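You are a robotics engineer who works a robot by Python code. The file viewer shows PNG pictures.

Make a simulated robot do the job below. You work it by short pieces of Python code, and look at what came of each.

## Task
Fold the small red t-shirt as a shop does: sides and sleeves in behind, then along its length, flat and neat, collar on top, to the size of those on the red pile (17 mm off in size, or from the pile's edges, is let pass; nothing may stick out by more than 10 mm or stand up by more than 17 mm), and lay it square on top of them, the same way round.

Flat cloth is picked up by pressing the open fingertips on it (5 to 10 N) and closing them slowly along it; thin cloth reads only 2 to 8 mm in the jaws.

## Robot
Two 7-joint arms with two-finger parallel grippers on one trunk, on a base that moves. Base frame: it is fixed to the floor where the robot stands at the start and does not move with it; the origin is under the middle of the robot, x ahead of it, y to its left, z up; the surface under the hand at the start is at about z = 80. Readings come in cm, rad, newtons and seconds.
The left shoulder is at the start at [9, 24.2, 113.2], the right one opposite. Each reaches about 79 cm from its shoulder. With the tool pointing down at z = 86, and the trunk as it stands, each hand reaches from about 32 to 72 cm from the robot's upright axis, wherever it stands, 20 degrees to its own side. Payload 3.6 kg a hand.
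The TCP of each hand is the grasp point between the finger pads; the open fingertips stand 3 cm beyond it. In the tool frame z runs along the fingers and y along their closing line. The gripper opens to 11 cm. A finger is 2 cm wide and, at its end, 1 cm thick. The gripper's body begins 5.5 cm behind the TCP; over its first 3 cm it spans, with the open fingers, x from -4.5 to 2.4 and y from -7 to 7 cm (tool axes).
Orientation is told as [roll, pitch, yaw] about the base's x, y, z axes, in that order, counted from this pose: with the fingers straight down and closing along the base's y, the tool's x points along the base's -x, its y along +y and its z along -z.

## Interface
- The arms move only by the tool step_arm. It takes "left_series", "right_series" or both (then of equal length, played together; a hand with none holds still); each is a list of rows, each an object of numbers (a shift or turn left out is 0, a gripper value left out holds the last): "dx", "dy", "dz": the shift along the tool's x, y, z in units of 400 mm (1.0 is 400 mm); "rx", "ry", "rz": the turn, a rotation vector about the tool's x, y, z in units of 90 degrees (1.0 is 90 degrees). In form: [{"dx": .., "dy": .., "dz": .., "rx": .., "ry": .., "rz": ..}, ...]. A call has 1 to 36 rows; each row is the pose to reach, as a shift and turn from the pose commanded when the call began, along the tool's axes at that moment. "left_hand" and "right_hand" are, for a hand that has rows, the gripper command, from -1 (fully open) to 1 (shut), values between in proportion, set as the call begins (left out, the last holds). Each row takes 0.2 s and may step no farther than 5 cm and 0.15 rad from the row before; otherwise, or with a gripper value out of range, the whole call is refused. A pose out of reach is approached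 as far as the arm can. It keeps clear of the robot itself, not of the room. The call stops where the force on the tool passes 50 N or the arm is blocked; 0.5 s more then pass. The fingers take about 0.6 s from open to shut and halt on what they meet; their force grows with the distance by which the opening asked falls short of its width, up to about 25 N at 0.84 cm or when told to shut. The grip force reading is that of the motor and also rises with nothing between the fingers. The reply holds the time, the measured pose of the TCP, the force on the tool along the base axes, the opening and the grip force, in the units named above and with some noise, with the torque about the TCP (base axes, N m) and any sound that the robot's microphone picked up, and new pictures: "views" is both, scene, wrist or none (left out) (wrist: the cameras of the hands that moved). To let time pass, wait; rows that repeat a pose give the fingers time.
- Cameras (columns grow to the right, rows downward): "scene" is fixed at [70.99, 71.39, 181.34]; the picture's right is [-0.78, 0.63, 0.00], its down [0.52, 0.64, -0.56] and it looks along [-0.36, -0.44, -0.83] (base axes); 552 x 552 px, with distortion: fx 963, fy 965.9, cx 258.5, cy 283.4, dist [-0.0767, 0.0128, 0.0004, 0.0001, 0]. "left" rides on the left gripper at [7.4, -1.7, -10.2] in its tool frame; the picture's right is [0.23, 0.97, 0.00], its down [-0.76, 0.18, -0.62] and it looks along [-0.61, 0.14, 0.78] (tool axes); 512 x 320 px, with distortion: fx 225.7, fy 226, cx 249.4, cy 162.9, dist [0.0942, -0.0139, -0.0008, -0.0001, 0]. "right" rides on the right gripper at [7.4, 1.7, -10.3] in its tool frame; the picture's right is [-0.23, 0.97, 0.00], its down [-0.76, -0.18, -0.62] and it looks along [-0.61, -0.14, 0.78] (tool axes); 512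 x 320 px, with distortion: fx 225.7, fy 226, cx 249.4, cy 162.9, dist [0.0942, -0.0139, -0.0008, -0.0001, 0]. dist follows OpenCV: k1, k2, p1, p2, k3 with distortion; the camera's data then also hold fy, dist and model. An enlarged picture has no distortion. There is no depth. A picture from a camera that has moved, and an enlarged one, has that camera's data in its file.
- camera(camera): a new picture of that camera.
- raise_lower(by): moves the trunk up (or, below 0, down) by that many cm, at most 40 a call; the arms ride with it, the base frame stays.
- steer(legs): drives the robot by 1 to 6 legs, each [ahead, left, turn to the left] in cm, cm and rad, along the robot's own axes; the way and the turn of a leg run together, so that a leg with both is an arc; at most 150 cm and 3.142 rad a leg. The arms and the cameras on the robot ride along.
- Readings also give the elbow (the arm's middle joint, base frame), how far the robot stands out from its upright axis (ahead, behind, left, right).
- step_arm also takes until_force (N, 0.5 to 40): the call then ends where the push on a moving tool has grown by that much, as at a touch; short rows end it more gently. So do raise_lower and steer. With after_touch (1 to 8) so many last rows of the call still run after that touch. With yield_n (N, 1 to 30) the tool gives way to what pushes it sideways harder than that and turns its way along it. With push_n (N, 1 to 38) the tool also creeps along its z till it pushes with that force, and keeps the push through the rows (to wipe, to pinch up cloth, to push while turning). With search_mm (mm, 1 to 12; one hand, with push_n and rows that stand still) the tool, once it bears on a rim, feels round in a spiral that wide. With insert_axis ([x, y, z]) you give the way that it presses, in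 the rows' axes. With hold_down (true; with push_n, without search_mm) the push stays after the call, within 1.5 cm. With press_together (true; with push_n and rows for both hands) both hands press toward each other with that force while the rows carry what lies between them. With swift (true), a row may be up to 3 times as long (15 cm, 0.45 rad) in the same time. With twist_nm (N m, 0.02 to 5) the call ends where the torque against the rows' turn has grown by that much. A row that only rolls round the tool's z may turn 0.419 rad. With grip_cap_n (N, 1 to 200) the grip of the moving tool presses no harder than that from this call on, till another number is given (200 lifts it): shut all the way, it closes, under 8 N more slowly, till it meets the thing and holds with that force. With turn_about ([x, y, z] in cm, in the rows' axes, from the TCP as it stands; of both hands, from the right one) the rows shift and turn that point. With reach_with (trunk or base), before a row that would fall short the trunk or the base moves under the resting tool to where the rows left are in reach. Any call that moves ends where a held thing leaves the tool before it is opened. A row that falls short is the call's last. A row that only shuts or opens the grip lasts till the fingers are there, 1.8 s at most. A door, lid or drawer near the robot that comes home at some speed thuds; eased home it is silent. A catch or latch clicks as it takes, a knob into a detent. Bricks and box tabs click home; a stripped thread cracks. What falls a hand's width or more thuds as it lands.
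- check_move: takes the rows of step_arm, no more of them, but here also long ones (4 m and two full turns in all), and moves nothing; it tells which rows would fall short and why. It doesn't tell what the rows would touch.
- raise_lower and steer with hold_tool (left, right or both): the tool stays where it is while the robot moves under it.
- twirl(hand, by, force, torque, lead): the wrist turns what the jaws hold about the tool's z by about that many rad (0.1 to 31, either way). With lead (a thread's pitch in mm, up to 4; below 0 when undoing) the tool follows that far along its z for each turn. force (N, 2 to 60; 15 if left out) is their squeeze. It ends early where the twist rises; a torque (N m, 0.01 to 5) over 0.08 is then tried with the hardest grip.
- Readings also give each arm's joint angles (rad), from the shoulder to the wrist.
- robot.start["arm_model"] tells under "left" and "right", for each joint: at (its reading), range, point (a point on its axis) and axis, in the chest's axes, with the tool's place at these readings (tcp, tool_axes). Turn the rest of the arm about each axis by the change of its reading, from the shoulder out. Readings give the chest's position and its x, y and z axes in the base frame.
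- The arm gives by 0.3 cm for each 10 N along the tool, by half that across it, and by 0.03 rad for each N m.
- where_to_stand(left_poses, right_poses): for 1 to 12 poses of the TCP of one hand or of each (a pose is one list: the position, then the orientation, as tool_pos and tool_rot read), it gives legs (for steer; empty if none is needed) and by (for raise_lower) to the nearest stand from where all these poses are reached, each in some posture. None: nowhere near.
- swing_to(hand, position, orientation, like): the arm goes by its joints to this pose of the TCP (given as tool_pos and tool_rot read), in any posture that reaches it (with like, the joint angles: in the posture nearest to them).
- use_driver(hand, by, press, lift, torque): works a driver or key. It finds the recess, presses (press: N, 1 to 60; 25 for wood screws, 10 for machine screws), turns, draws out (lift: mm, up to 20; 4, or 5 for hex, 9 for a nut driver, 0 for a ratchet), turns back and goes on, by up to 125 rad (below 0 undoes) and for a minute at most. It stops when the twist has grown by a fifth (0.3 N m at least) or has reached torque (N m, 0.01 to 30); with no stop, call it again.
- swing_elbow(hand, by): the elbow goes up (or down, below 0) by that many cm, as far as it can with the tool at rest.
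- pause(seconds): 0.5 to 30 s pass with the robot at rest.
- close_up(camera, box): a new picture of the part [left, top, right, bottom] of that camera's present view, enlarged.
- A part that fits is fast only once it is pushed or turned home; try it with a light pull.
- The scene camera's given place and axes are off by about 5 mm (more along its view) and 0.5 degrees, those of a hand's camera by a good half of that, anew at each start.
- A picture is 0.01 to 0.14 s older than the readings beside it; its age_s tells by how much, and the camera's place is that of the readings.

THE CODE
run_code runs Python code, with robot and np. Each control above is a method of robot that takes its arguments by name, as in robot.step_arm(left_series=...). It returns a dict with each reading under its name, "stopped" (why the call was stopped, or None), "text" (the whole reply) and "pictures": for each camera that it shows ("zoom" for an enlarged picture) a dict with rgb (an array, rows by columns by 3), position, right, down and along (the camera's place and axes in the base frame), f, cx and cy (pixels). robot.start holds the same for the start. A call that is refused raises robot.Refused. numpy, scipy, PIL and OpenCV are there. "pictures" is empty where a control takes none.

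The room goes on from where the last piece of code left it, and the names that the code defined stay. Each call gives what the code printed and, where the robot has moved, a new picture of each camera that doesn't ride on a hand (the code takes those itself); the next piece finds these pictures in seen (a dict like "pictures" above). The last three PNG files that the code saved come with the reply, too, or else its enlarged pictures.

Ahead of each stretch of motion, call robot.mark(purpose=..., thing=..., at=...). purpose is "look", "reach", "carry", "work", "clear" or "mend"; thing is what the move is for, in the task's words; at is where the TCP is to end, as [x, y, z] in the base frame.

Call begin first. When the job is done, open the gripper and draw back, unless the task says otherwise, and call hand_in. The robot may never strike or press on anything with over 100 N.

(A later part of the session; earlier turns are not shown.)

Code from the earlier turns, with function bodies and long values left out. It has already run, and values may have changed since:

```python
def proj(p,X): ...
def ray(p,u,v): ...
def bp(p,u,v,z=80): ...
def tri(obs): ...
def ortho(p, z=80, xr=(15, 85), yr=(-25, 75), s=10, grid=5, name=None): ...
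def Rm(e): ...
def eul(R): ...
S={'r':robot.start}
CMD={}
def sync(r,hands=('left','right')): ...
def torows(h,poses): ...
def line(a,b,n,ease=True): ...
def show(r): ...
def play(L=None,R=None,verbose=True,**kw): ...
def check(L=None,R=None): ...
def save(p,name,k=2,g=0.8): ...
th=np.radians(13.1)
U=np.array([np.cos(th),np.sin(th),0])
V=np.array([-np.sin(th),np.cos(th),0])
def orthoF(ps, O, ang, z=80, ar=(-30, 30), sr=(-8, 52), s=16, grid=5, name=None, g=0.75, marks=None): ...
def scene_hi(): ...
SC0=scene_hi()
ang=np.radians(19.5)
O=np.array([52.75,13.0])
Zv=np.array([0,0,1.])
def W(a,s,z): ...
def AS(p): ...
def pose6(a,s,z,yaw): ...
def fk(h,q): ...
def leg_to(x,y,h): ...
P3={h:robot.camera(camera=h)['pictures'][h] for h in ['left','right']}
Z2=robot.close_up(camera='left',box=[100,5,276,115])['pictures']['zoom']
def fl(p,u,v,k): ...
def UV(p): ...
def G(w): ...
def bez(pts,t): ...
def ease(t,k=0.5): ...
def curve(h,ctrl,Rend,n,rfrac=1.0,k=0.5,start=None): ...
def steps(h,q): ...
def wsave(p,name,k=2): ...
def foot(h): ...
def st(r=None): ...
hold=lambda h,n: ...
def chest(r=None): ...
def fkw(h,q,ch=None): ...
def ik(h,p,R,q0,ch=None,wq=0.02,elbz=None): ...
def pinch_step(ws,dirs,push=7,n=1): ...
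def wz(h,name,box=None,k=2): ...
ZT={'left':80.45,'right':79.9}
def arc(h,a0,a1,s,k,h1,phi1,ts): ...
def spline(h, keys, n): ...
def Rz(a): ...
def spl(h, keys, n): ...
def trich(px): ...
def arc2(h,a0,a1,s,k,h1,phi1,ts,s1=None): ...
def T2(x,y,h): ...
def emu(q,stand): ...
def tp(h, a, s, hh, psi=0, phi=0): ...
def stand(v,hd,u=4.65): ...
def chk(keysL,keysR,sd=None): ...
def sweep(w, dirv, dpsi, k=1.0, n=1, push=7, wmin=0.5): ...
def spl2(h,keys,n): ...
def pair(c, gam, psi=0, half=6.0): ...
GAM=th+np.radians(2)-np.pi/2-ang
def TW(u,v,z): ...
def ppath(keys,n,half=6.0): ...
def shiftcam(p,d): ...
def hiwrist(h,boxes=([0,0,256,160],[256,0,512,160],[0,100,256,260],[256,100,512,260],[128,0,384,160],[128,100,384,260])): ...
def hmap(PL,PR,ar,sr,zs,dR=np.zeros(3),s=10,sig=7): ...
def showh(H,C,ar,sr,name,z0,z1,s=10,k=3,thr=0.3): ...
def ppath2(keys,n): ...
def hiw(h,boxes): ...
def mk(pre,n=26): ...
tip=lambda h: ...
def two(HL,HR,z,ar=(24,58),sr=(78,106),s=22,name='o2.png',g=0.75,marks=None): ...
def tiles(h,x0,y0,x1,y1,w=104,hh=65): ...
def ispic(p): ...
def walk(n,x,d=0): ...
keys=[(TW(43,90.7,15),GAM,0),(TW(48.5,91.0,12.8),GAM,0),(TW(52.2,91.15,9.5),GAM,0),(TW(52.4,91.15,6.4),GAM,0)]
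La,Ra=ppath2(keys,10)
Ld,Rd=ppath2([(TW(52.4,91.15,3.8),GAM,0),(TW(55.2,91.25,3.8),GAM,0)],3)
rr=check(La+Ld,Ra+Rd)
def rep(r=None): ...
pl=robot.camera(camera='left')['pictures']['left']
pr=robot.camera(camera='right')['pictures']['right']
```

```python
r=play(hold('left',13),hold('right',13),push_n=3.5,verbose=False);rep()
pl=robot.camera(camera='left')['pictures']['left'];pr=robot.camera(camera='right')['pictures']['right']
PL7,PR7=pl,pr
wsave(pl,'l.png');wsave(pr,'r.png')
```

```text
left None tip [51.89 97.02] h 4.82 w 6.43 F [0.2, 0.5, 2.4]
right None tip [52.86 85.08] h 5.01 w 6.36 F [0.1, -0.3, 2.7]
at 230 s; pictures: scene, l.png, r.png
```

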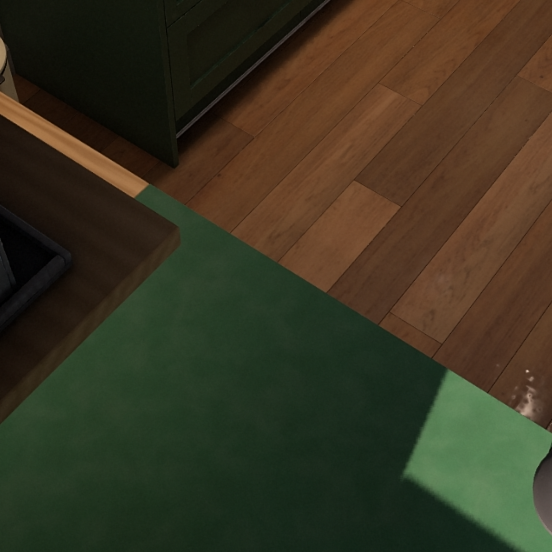

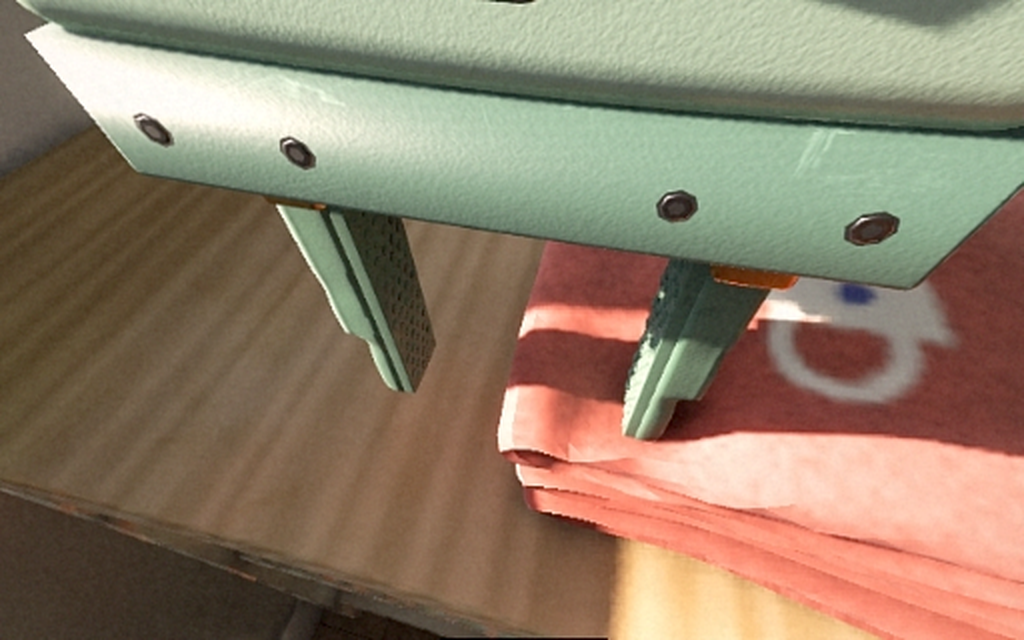

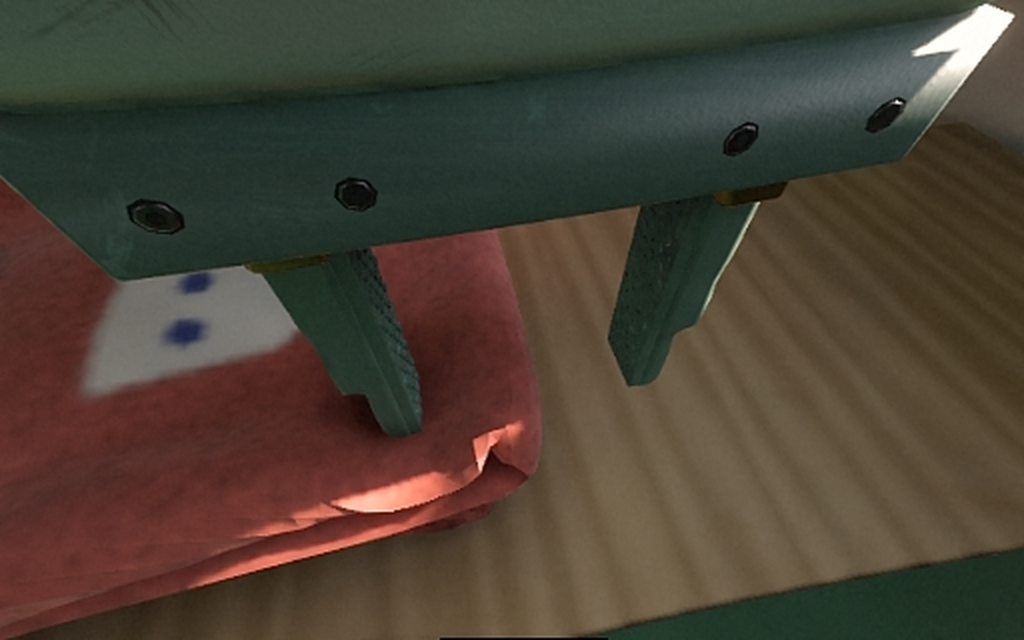

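```python
Ux=np.cos(np.radians(2))*U+np.sin(np.radians(2))*V
def drag(dl,dr,n=4,push=2.5):
    q={}
    for h,d in (('left',dl),('right',dr)):
        p,Rr=CMD[h];q[h]=[(p+Ux*d*(i+1)/n,Rr) for i in range(n)]
    return play(q['left'],q['right'],push_n=push,verbose=False)
B7L=[[30,80,300,200],[150,50,290,140]];B7R=[[230,90,490,210],[230,50,370,140]]
PL7=hiw('left',B7L);PR7=hiw('right',B7R)
r=drag(1.1,0.9);rep()
PL8=hiw('left',B7L);PR8=hiw('right',B7R)
two(PL7,PR7,85.5,ar=(36,56),sr=(78,104),s=26,name='o1.png')
two(PL8,PR8,85.5,ar=(36,56),sr=(78,104),s=26,name='o2.png')
print(UV(PL8[0]['position']),UV(PR8[0]['position']))
```

```text
left None tip [52.94 97.04] h 4.85 w 6.46 F [-1.5, 0.5, 2.2]
right None tip [53.68 85.15] h 5.03 w 6.38 F [-1.6, -0.5, 2.2]
[ 51.   104.39  98.48] [52.26 77.74 98.17]
at 232 s; pictures: scene, o1.png, o2.png
```

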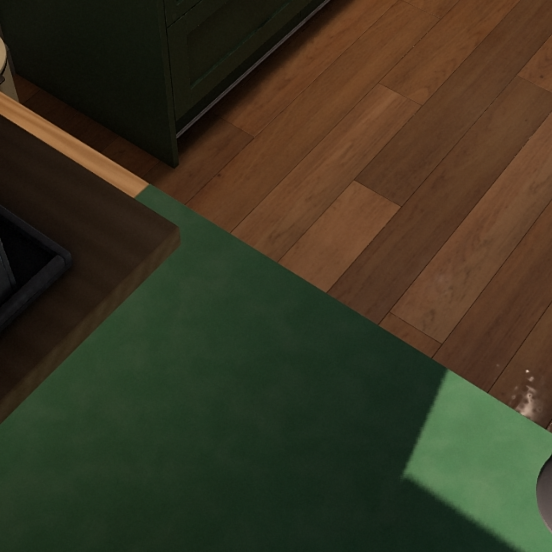

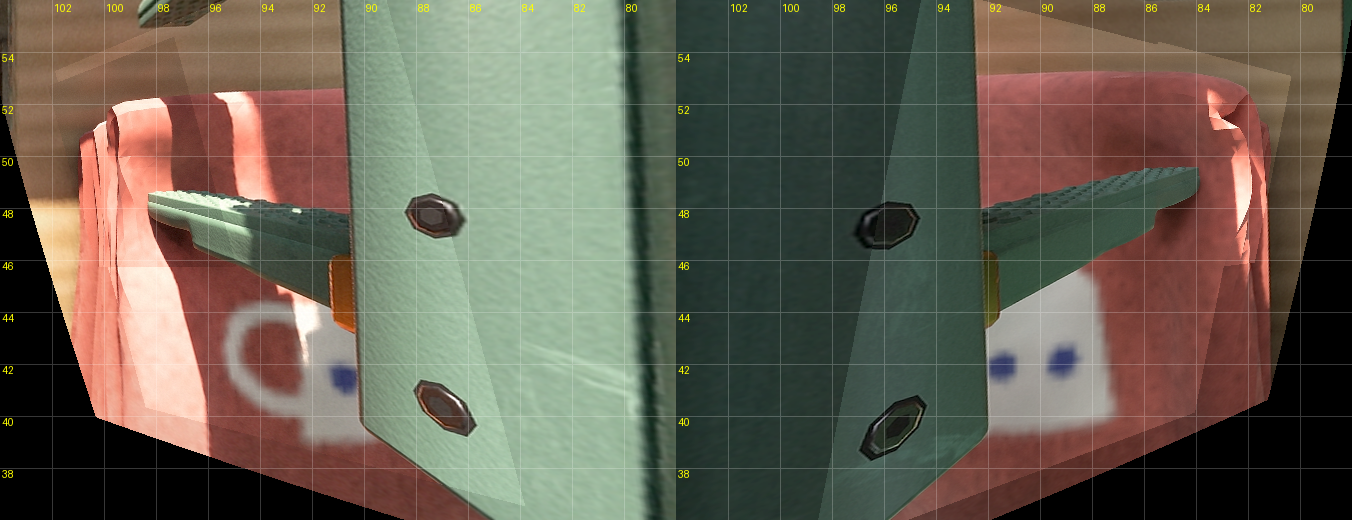

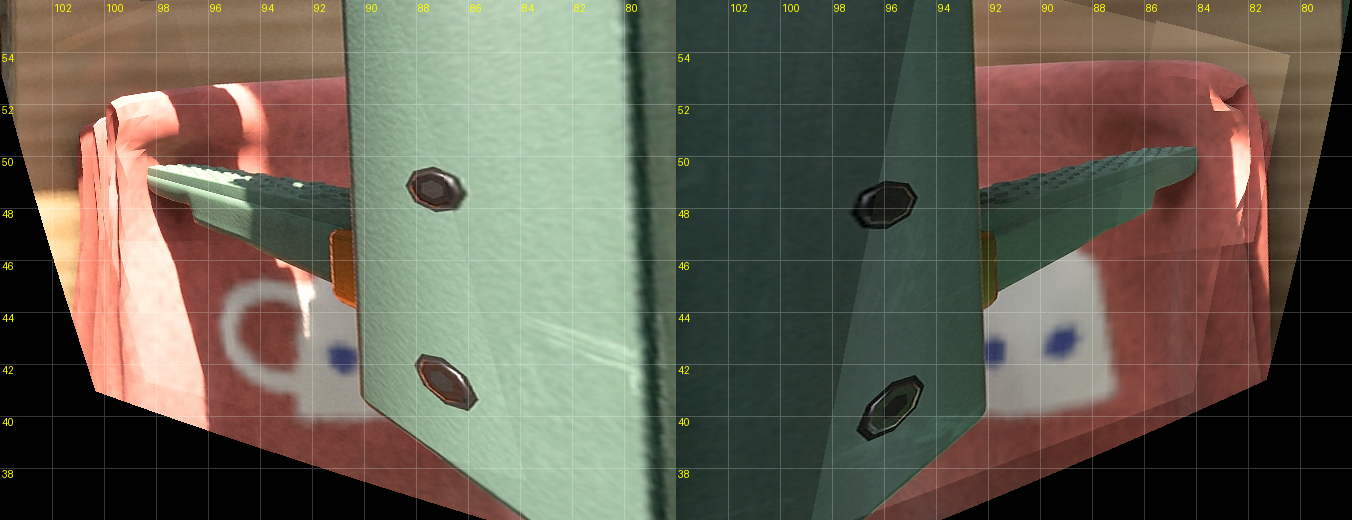

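```python
r=drag(0.85,0.75);rep()
PL9=hiw('left',B7L);PR9=hiw('right',B7R)
two(PL9,PR9,85.5,ar=(36,56),sr=(78,104),s=26,name='o1.png')
q={}
for h,i in (('left',0),('right',1)):
    p,Rr=CMD[h];e=ppath2([(TW(40,90.7,15),GAM,0)]*2,1)[i][0]
    q[h]=[(p+Zv*0.9,Rr),(p+Zv*2.4,Rr)]+curve(h,[p+Zv*8,e[0]+U*6,e[0]],e[1],9,start=(p+Zv*2.4,Rr))
rr=check(q['left'],q['right'])
if 'every row' in rr['text']:
    robot.mark(purpose='reach',thing='small red t-shirt: its high spots, to pat them flat',at=[float(x) for x in TW(40,90.7,98)])
    r=play(q['left'][:3],q['right'][:3],verbose=False)
    r=play(q['left'][3:],q['right'][3:],verbose=False,left_hand=G(9),right_hand=G(9));rep()
    HL=tiles('left',110,0,390,200,w=144,hh=90);HR=tiles('right',110,0,390,200,w=144,hh=90)
    PLa,PRa=HL,HR
    print(UV(HL[0]['position']),UV(HR[0]['position']))
    ar=(26,56);sr=(78,104)
    H,C=hmap(HL,HR,ar,sr,np.arange(83.5,88.5,0.1),dR=-0.75*U)
    showh(H,C,ar,sr,'h.png',80,88)
    two(HL,HR,86.3,ar=(26,56),sr=(78,104),s=26,name='o2.png')
```

```text
left None tip [53.81 97.11] h 4.8 w 6.46 F [-1.6, -0.4, 2.4]
right None tip [54.41 85.19] h 5.02 w 6.38 F [-1.5, -0.8, 2.0]
every row is in reach
left None tip [39.55 96.64] h 14.83 w 9.02 F [-0.5, 0.5, -0.1]
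right None tip [40.52 84.76] h 14.84 w 8.95 F [0.1, -0.2, 0.2]
[ 37.54 103.97 108.47] [ 39.06  77.3  107.93]
at 239 s; pictures: scene, o1.png, h.png, o2.png
```

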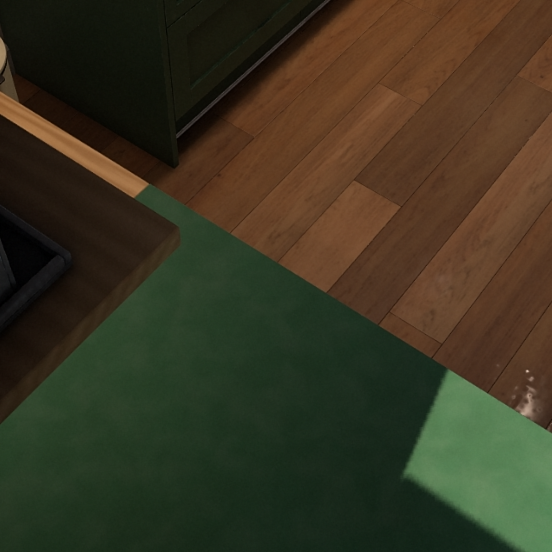

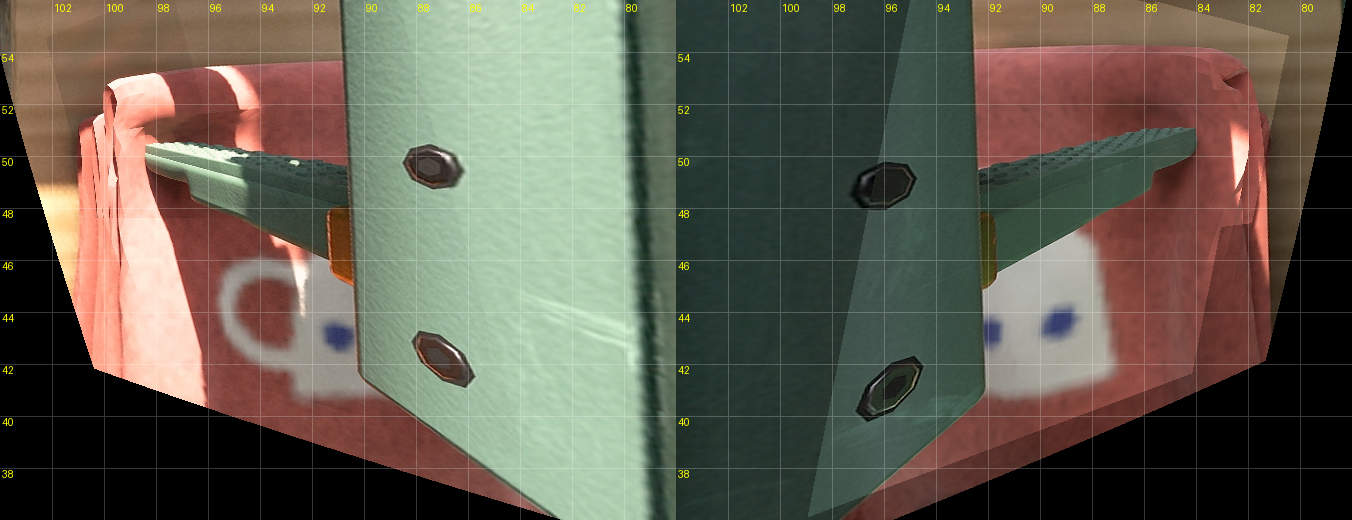

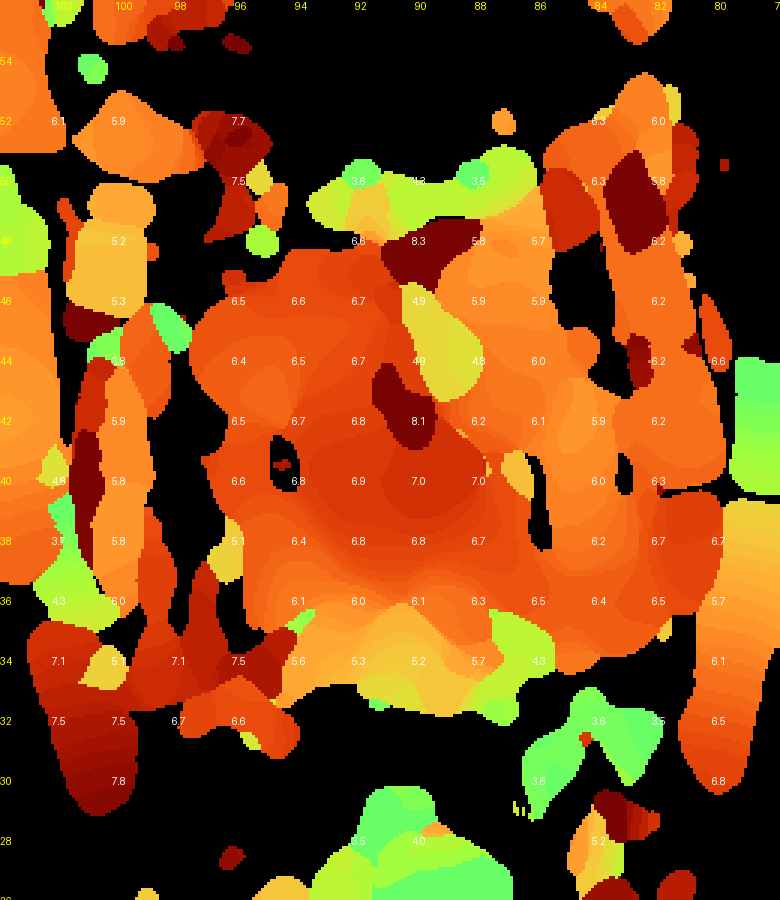

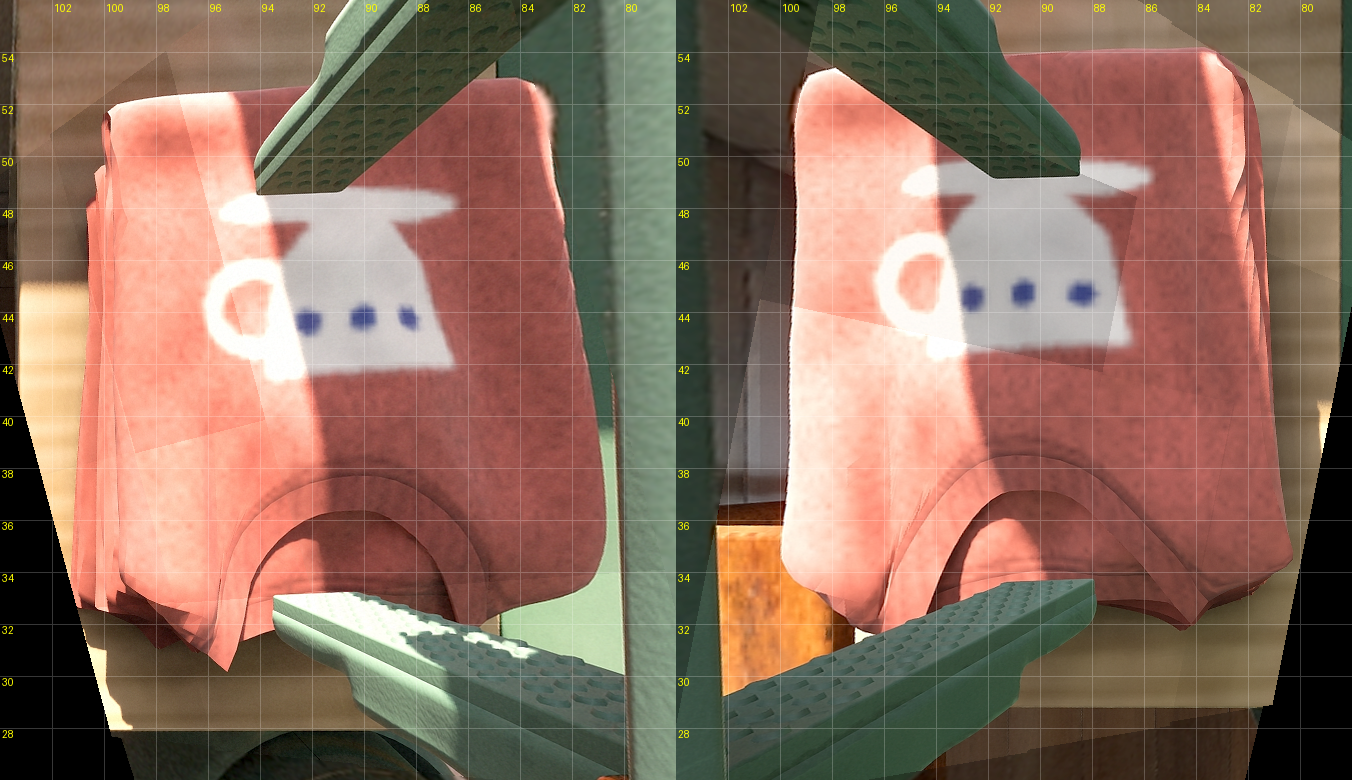

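```python
def boxof(p,X,m=6):
    uv=proj(p,np.array(X)[None])[0];x0,y0=uv.min(0)-m;x1,y1=uv.max(0)+m
    return [int(max(0,x0)),int(max(0,y0)),int(min(512,x1)),int(min(320,y1))]
def look(h,X,name,g=1.0):
    p=robot.camera(camera=h)['pictures'][h];b=boxof(p,X)
    z=robot.close_up(camera=h,box=b)['pictures']['zoom'];wsave(z,name);return z
Za=look('left',[TW(28,93,86),TW(28,102,82),TW(40,102,82),TW(40,93,88)],'a.png')
Zb=look('right',[TW(29,92,86),TW(29,101,86),TW(54,101,88),TW(54,92,86)],'b.png')
Zc=look('right',[TW(29,80,82),TW(29,86,86),TW(55,86,88),TW(55,80,82)],'c.png')
```

```text
at 239 s; pictures: a.png, b.png, c.png
```

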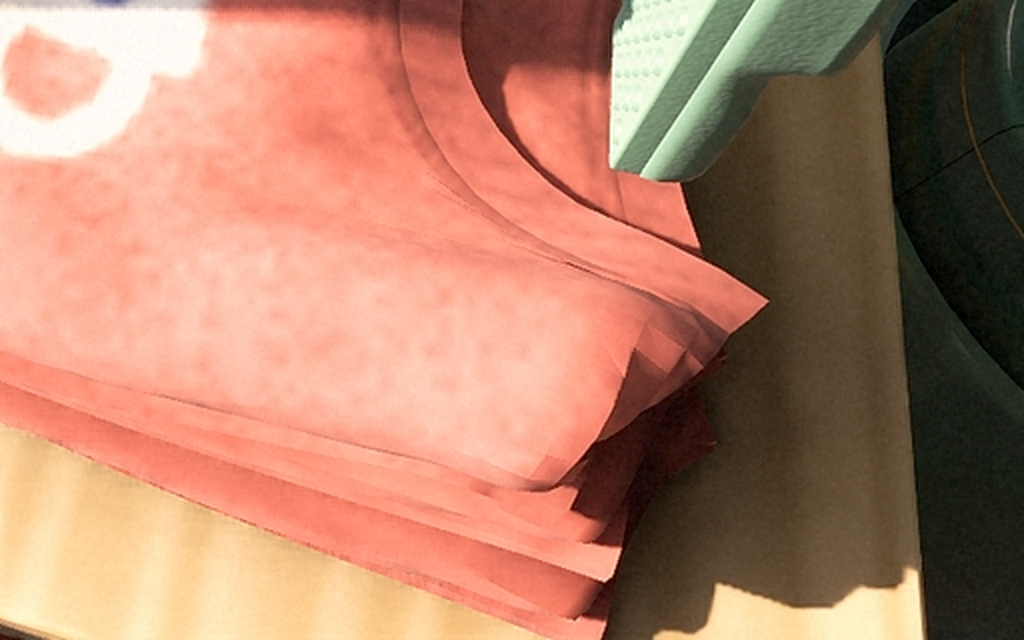

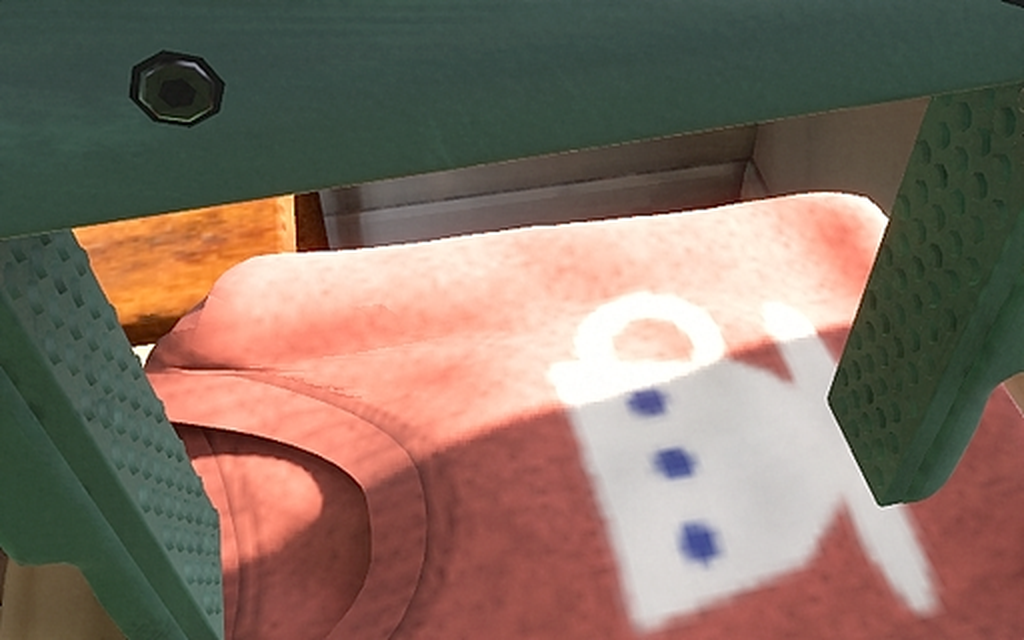

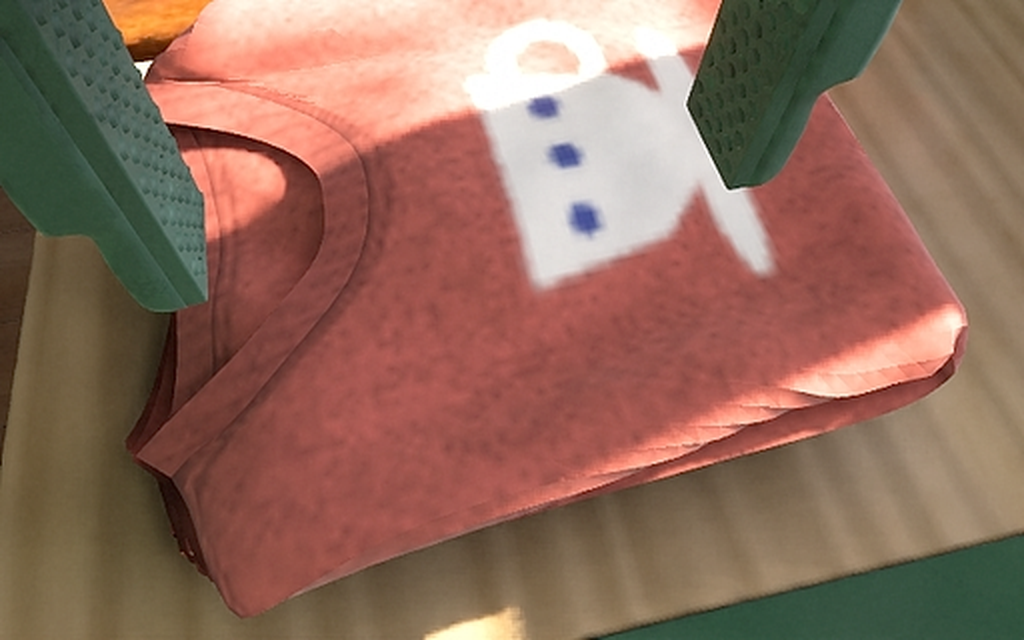

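```python
Rl=CMD['left'][1];tg=TW(34.7,97.2,0);tg[2]=ZT['left']+3
L=curve('left',[tg+Zv*12,tg+Zv*7.9],Rl,6)
Ldn=[(tg+Zv*z,Rl) for z in (7.0,6.3,5.8)]
rr=check(L+Ldn)
if 'every row' in rr['text']:
    robot.mark(purpose='work',thing='small red t-shirt: pat the high shoulder flat',at=[float(x) for x in tg+Zv*5])
    r=play(L+Ldn,None,verbose=False,left_hand=G(1.2));print(r['left_wrist_force'])
    r=play(hold('left',10),None,push_n=9,verbose=False);print(r['text'][:400])
    pl=robot.camera(camera='left')['pictures']['left'];wsave(pl,'l.png')
    Zb2=look('right',[TW(29,92,86),TW(29,101,86),TW(54,101,88),TW(54,92,86)],'b.png')
```

```text
every row is in reach
[-0.6, 0.4, 0.6]
time_s: 243.6
left_tool_pos: [11.85, 102.55, 88.12]
left_tool_rot: [0.007, 0.002, -1.308]
left_wrist_force: [-1.2, 1.1, 8.1]
left_mean force: [-0.51, 0.99, 4.89]
left_torque: [-0.05, -0.05, -0.01]
left_width: 1.2
left_gripper_force: 0.0
left_joint angles: [1.974, 0.817, -1.897, 2.293, 2.0, -1.602, 0.188]
left_elbow: [-5.51, 124.8, 113.79]
right_tool_pos: [20.23, 91.61, 97.79]
right_tool_rot: [-0.0
at 244 s; pictures: scene, l.png, b.png
```

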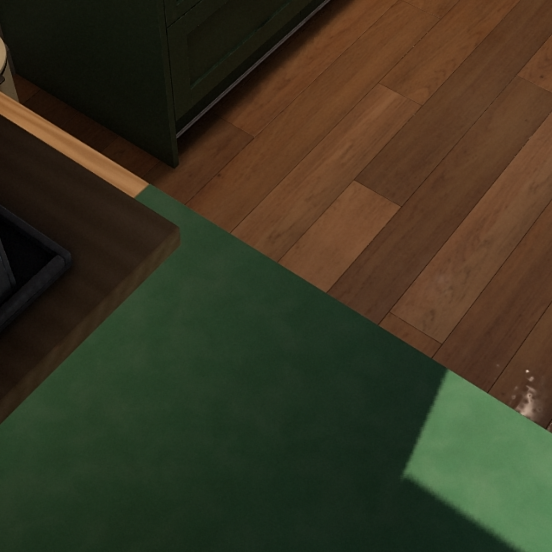

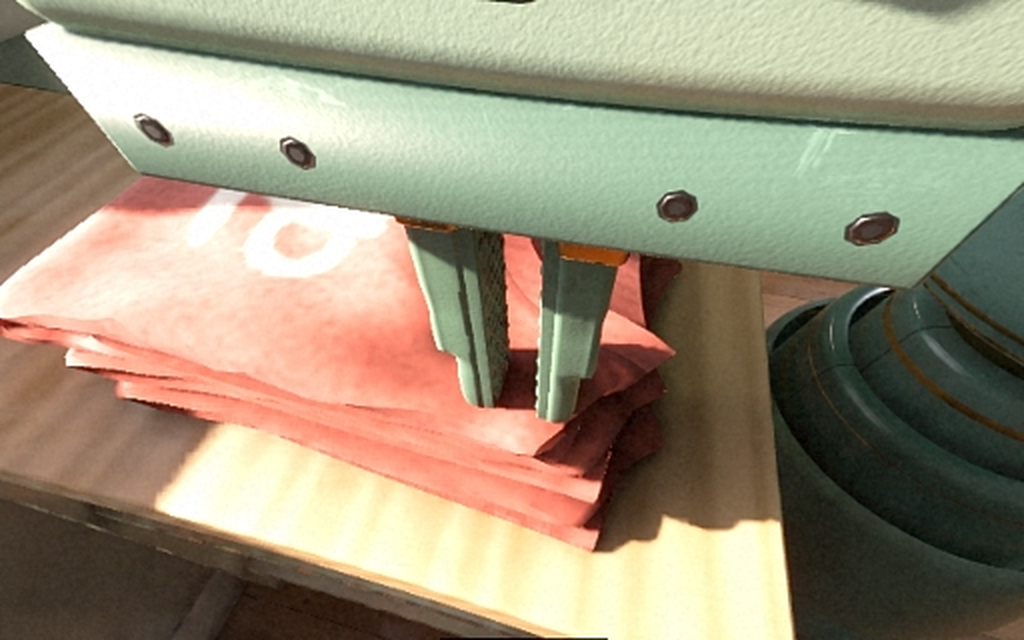

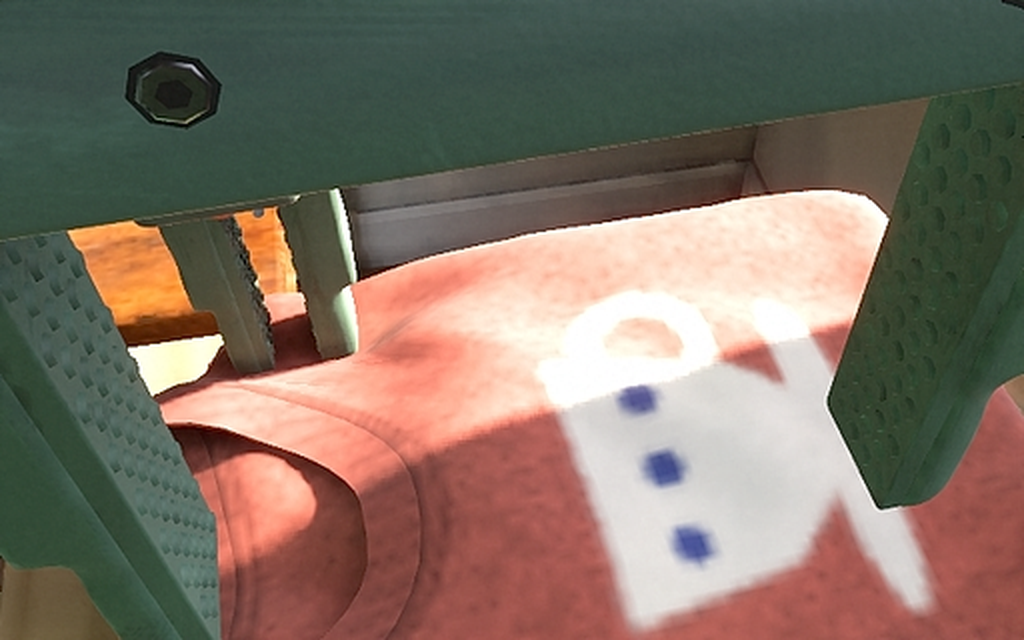

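```python
PLp=hiw('left',[[150,30,350,200],[330,80,512,240]])
wsave(PLp[1],'a.png')
p,Rr=CMD['left'];e=ppath2([(TW(40,90.7,15),GAM,0)]*2,1)[0][0]
L=[(p+Zv*0.8,Rr),(p+Zv*2.2,Rr),(p+Zv*4,Rr)]+curve('left',[p+Zv*9,e[0]],e[1],5,start=(p+Zv*4,Rr))
robot.mark(purpose='clear',thing='small red t-shirt',at=[float(x) for x in e[0]])
r=play(L[:3],None,verbose=False)
r=play(L[3:],None,verbose=False,left_hand=-1);rep()
Zb3=look('right',[TW(29,92,86),TW(29,101,86),TW(54,101,88),TW(54,92,86)],'b.png')
HL=tiles('left',110,0,390,200,w=144,hh=90);HR=tiles('right',110,0,390,200,w=144,hh=90)
PLb,PRb=HL,HR
ar=(26,56);sr=(78,104)
H,C=hmap(HL,HR,ar,sr,np.arange(84.5,88.1,0.1),dR=-0.75*U)
showh(H,C,ar,sr,'h.png',80,88)
```

```text
left None tip [39.55 96.65] h 14.74 w 10.99 F [-0.2, -0.3, 0.0]
right None tip [40.52 84.68] h 14.88 w 8.95 F [-0.1, -0.3, 0.1]
at 246 s; pictures: scene, a.png, b.png, h.png
```

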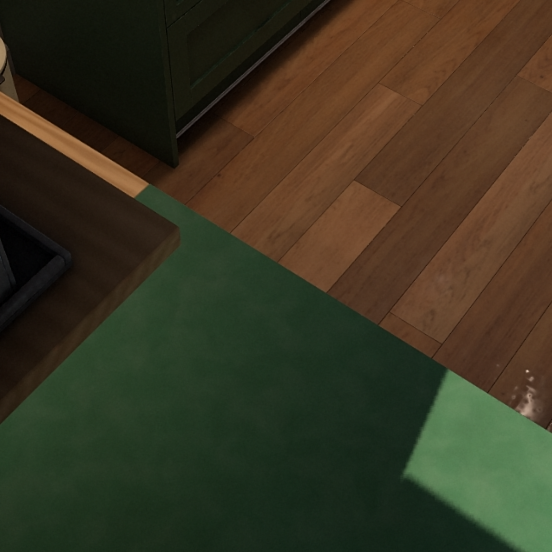

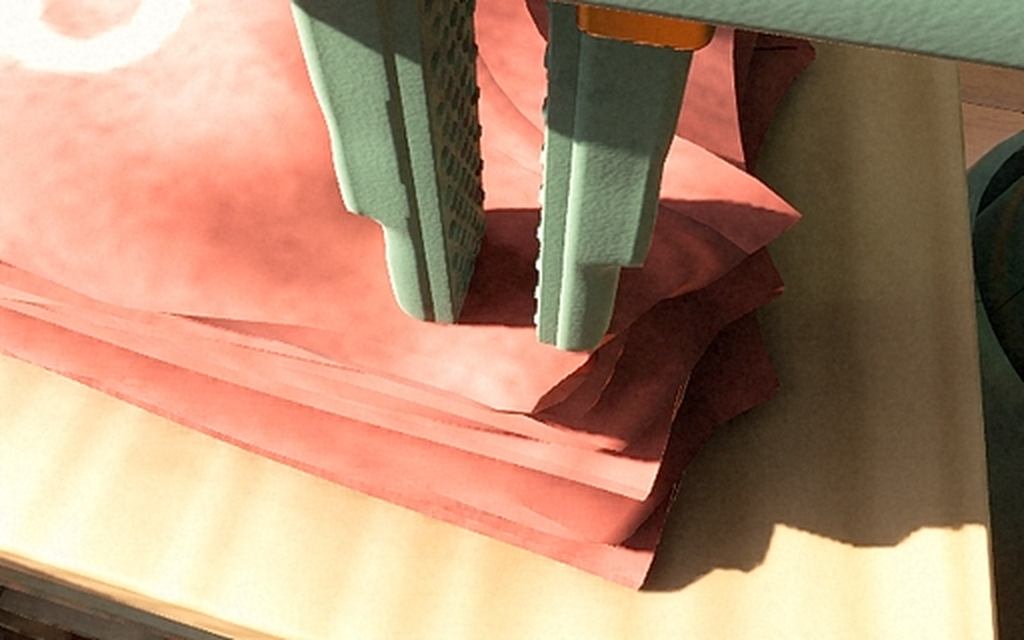

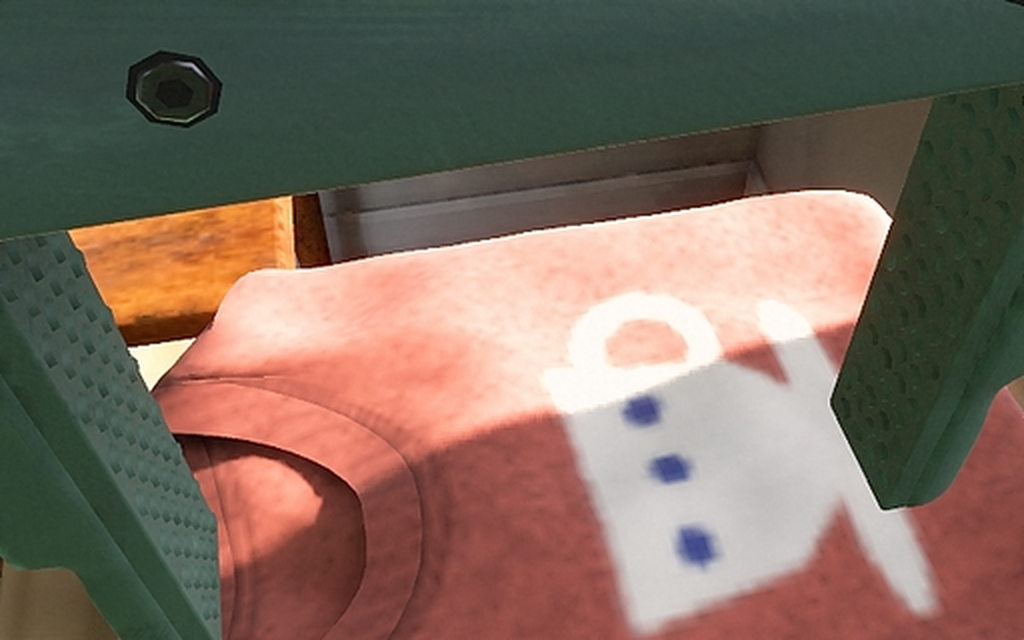

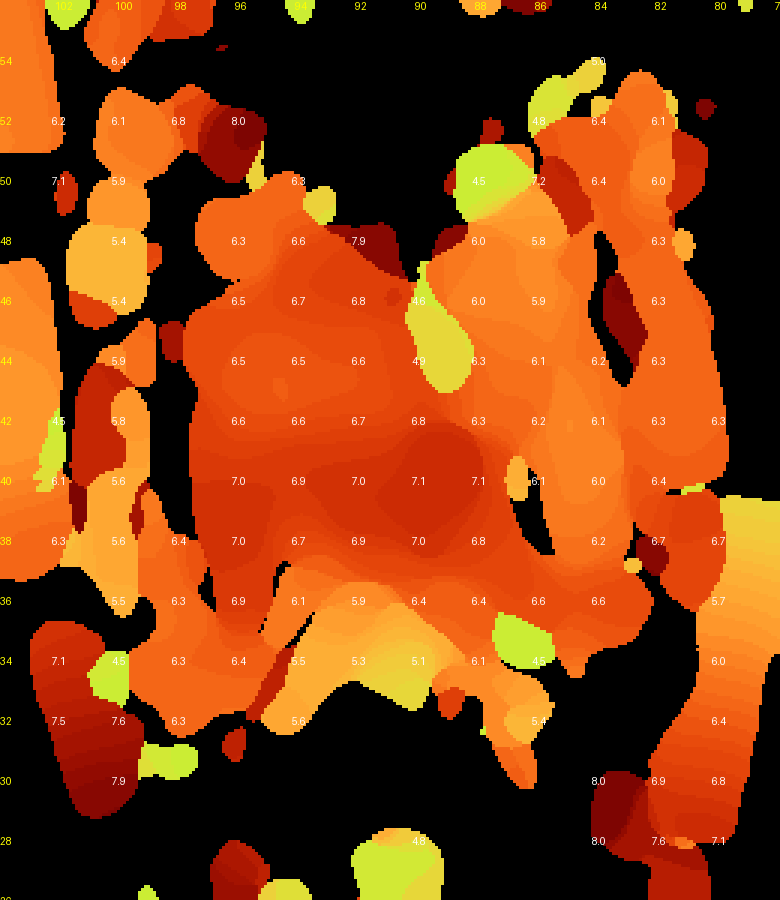

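```python
def P(h,u,v,hh):
    t=TW(u,v,0);t[2]=ZT[h]+3+hh;return t
RLp,RRp=CMD['left'][1],CMD['right'][1]
L=curve('left',[P('left',41.8,96.6,12),P('left',41.8,96.6,7.7)],RLp,6)+[(P('left',41.8,96.6,z),RLp) for z in (6.9,6.2,5.7)]
R=curve('right',[P('right',40.0,83.9,12),P('right',40.0,83.9,7.7)],RRp,6)+[(P('right',40.0,83.9,z),RRp) for z in (6.9,6.2,5.7)]
rr=check(L,R)
if 'every row' in rr['text']:
    robot.mark(purpose='work',thing='small red t-shirt: pat it flat',at=[float(x) for x in (L[-1][0]+R[-1][0])/2])
    r=play(L,R,verbose=False,left_hand=G(5.2),right_hand=G(5.2));rep()
    r=play(hold('left',9),hold('right',9),push_n=10,verbose=False);rep()
    pl=robot.camera(camera='left')['pictures']['left'];pr=robot.camera(camera='right')['pictures']['right']
    PLq,PRq=pl,pr
    wsave(pl,'l.png');wsave(pr,'r.png')
```

```text
every row is in reach
left None tip [41.77 96.57] h 5.39 w 5.16 F [-0.4, 0.1, 0.9]
right None tip [40.11 83.9 ] h 5.58 w 5.16 F [0.0, -0.2, 0.8]
left None tip [41.75 96.59] h 4.87 w 5.16 F [0.9, 1.5, 9.0]
right None tip [40.1  83.89] h 4.91 w 5.16 F [-0.3, -1.3, 11.8]
at 250 s; pictures: scene, l.png, r.png
```

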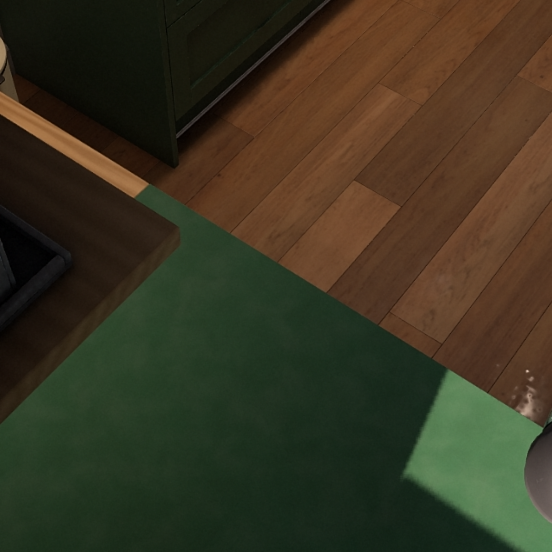

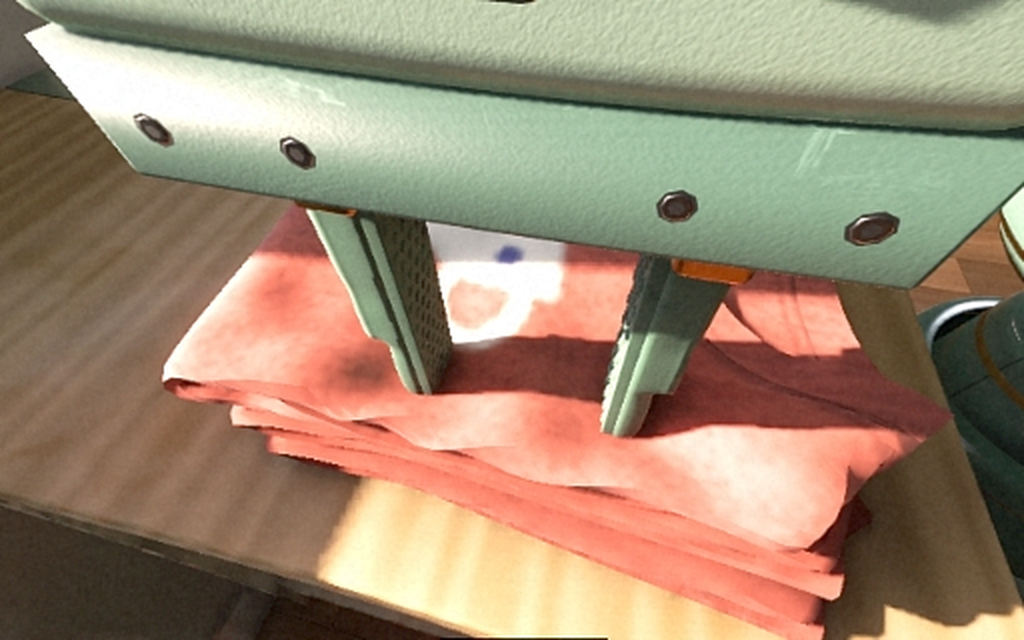

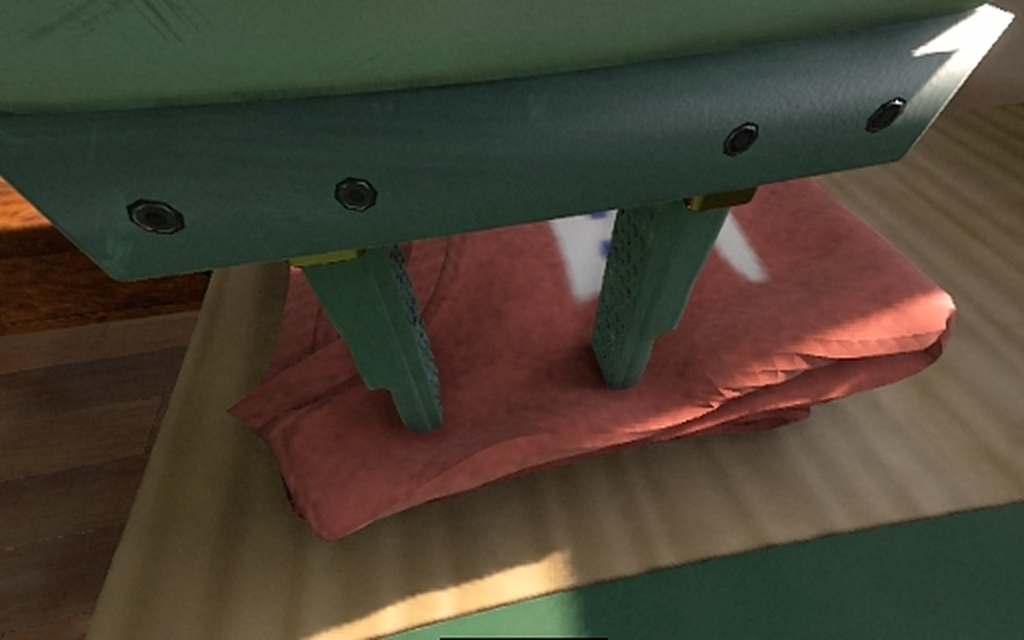

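```python
pL,RL_=CMD['left'];pR,RR_=CMD['right']
L=[(pL+Zv*0.9,RL_),(pL+Zv*2.4,RL_)]+curve('left',[pL+Zv*7,P('left',40.5,101,14),P('left',40,102,15)],RLp,10,start=(pL+Zv*2.4,RL_))
R=[(pR+Zv*0.9,RR_),(pR+Zv*2.4,RR_)]+curve('right',[pR+Zv*5.5,P('right',43.3,90.3,10.5),P('right',43.3,90.3,7.7)],RRp,7,start=(pR+Zv*2.4,RR_))+[(P('right',43.3,90.3,z),RRp) for z in (6.9,6.3,5.8)]
print([round(float((UV(a[0])-UV(b[0]))[1]),1) for a,b in zip(L,R)])
rr=check(L,R)
if 'every row' in rr['text']:
    robot.mark(purpose='work',thing='small red t-shirt: pat the middle flat',at=[float(x) for x in R[-1][0]-Zv*0.7])
    r=play(L,R,verbose=False);rep()
    r=play(None,hold('right',9),push_n=10,verbose=False);rep()
    pl=robot.camera(camera='left')['pictures']['left'];pr=robot.camera(camera='right')['pictures']['right']
    PLr,PRr=pl,pr
    wsave(pl,'l.png');wsave(pr,'r.png')
```

```text
[12.7, 12.7, 12.6, 12.1, 11.1, 10.1, 9.5, 9.7, 10.4, 11.1, 11.5, 11.7]
every row is in reach
left None tip [ 40.07 102.01] h 14.63 w 5.16 F [-0.5, 0.1, 0.1]
right None tip [43.27 90.32] h 5.47 w 5.16 F [-0.3, -0.2, 1.7]
left None tip [ 40.04 101.99] h 14.63 w 5.16 F [-0.6, 0.3, -0.1]
right None tip [43.25 90.32] h 5.06 w 5.16 F [0.6, 0.1, 9.7]
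at 256 s; pictures: scene, l.png, r.png
```

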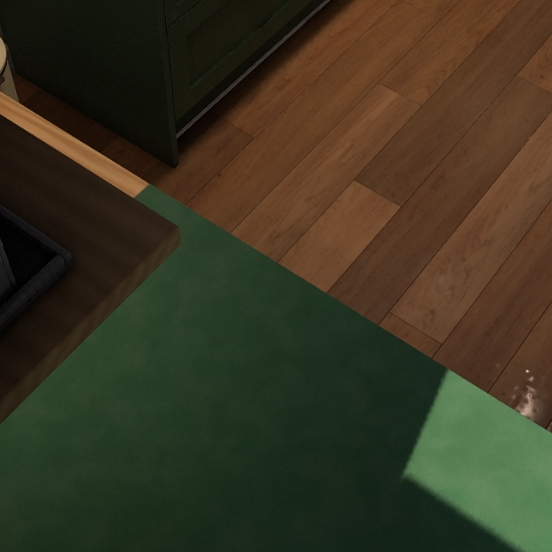

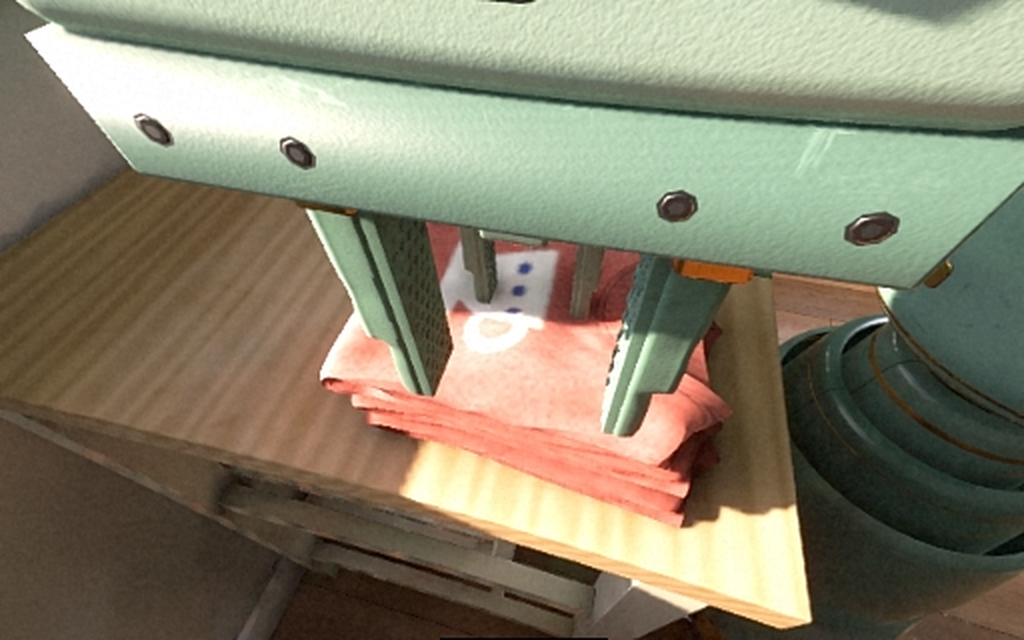

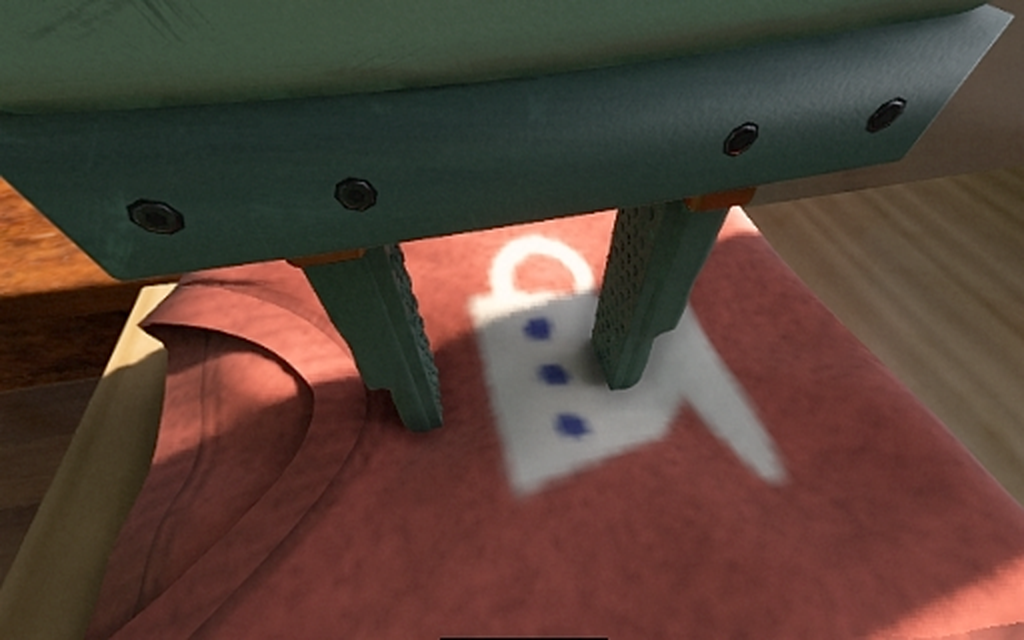

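```python
pL,RL_=CMD['left'];pR,RR_=CMD['right']
R=[(pR+Zv*0.9,RR_),(pR+Zv*2.4,RR_),(pR+Zv*4.2,RR_)]+curve('right',[pR+Zv*10,P('right',42.3,84.5,18)],RRp,6,start=(pR+Zv*4.2,RR_))
L=[(pL,RL_)]*3+curve('left',[P('left',41,100,18)],RLp,6)
rr=check(L,R)
if 'every row' in rr['text']:
    robot.mark(purpose='clear',thing='small red t-shirt on the red pile',at=[float(x) for x in R[-1][0]])
    r=play(None,R[:3],verbose=False)
    r=play(L[3:],R[3:],verbose=False,left_hand=-1,right_hand=-1);rep()
    HL=tiles('left',130,20,370,200,w=128,hh=80);HR=tiles('right',140,10,380,200,w=128,hh=80)
    PLc,PRc=HL,HR
    print(UV(HL[0]['position']),UV(HR[0]['position']))
    ar=(26,56);sr=(78,104)
    H,C=hmap(HL,HR,ar,sr,np.arange(84.5,88.1,0.1),dR=-0.85*U)
    showh(H,C,ar,sr,'h.png',80,88)
    two(HL,HR,86.1,ar=(26,56),sr=(78,104),s=26,name='o2.png')
```

```text
every row is in reach
left None tip [ 41.03 100.01] h 17.57 w 10.99 F [-0.4, 0.0, 0.0]
right None tip [42.36 84.5 ] h 17.63 w 10.97 F [-0.1, -0.1, 0.2]
[ 39.02 107.3  111.21] [ 40.99  77.09 110.76]
at 258 s; pictures: scene, h.png, o2.png
```

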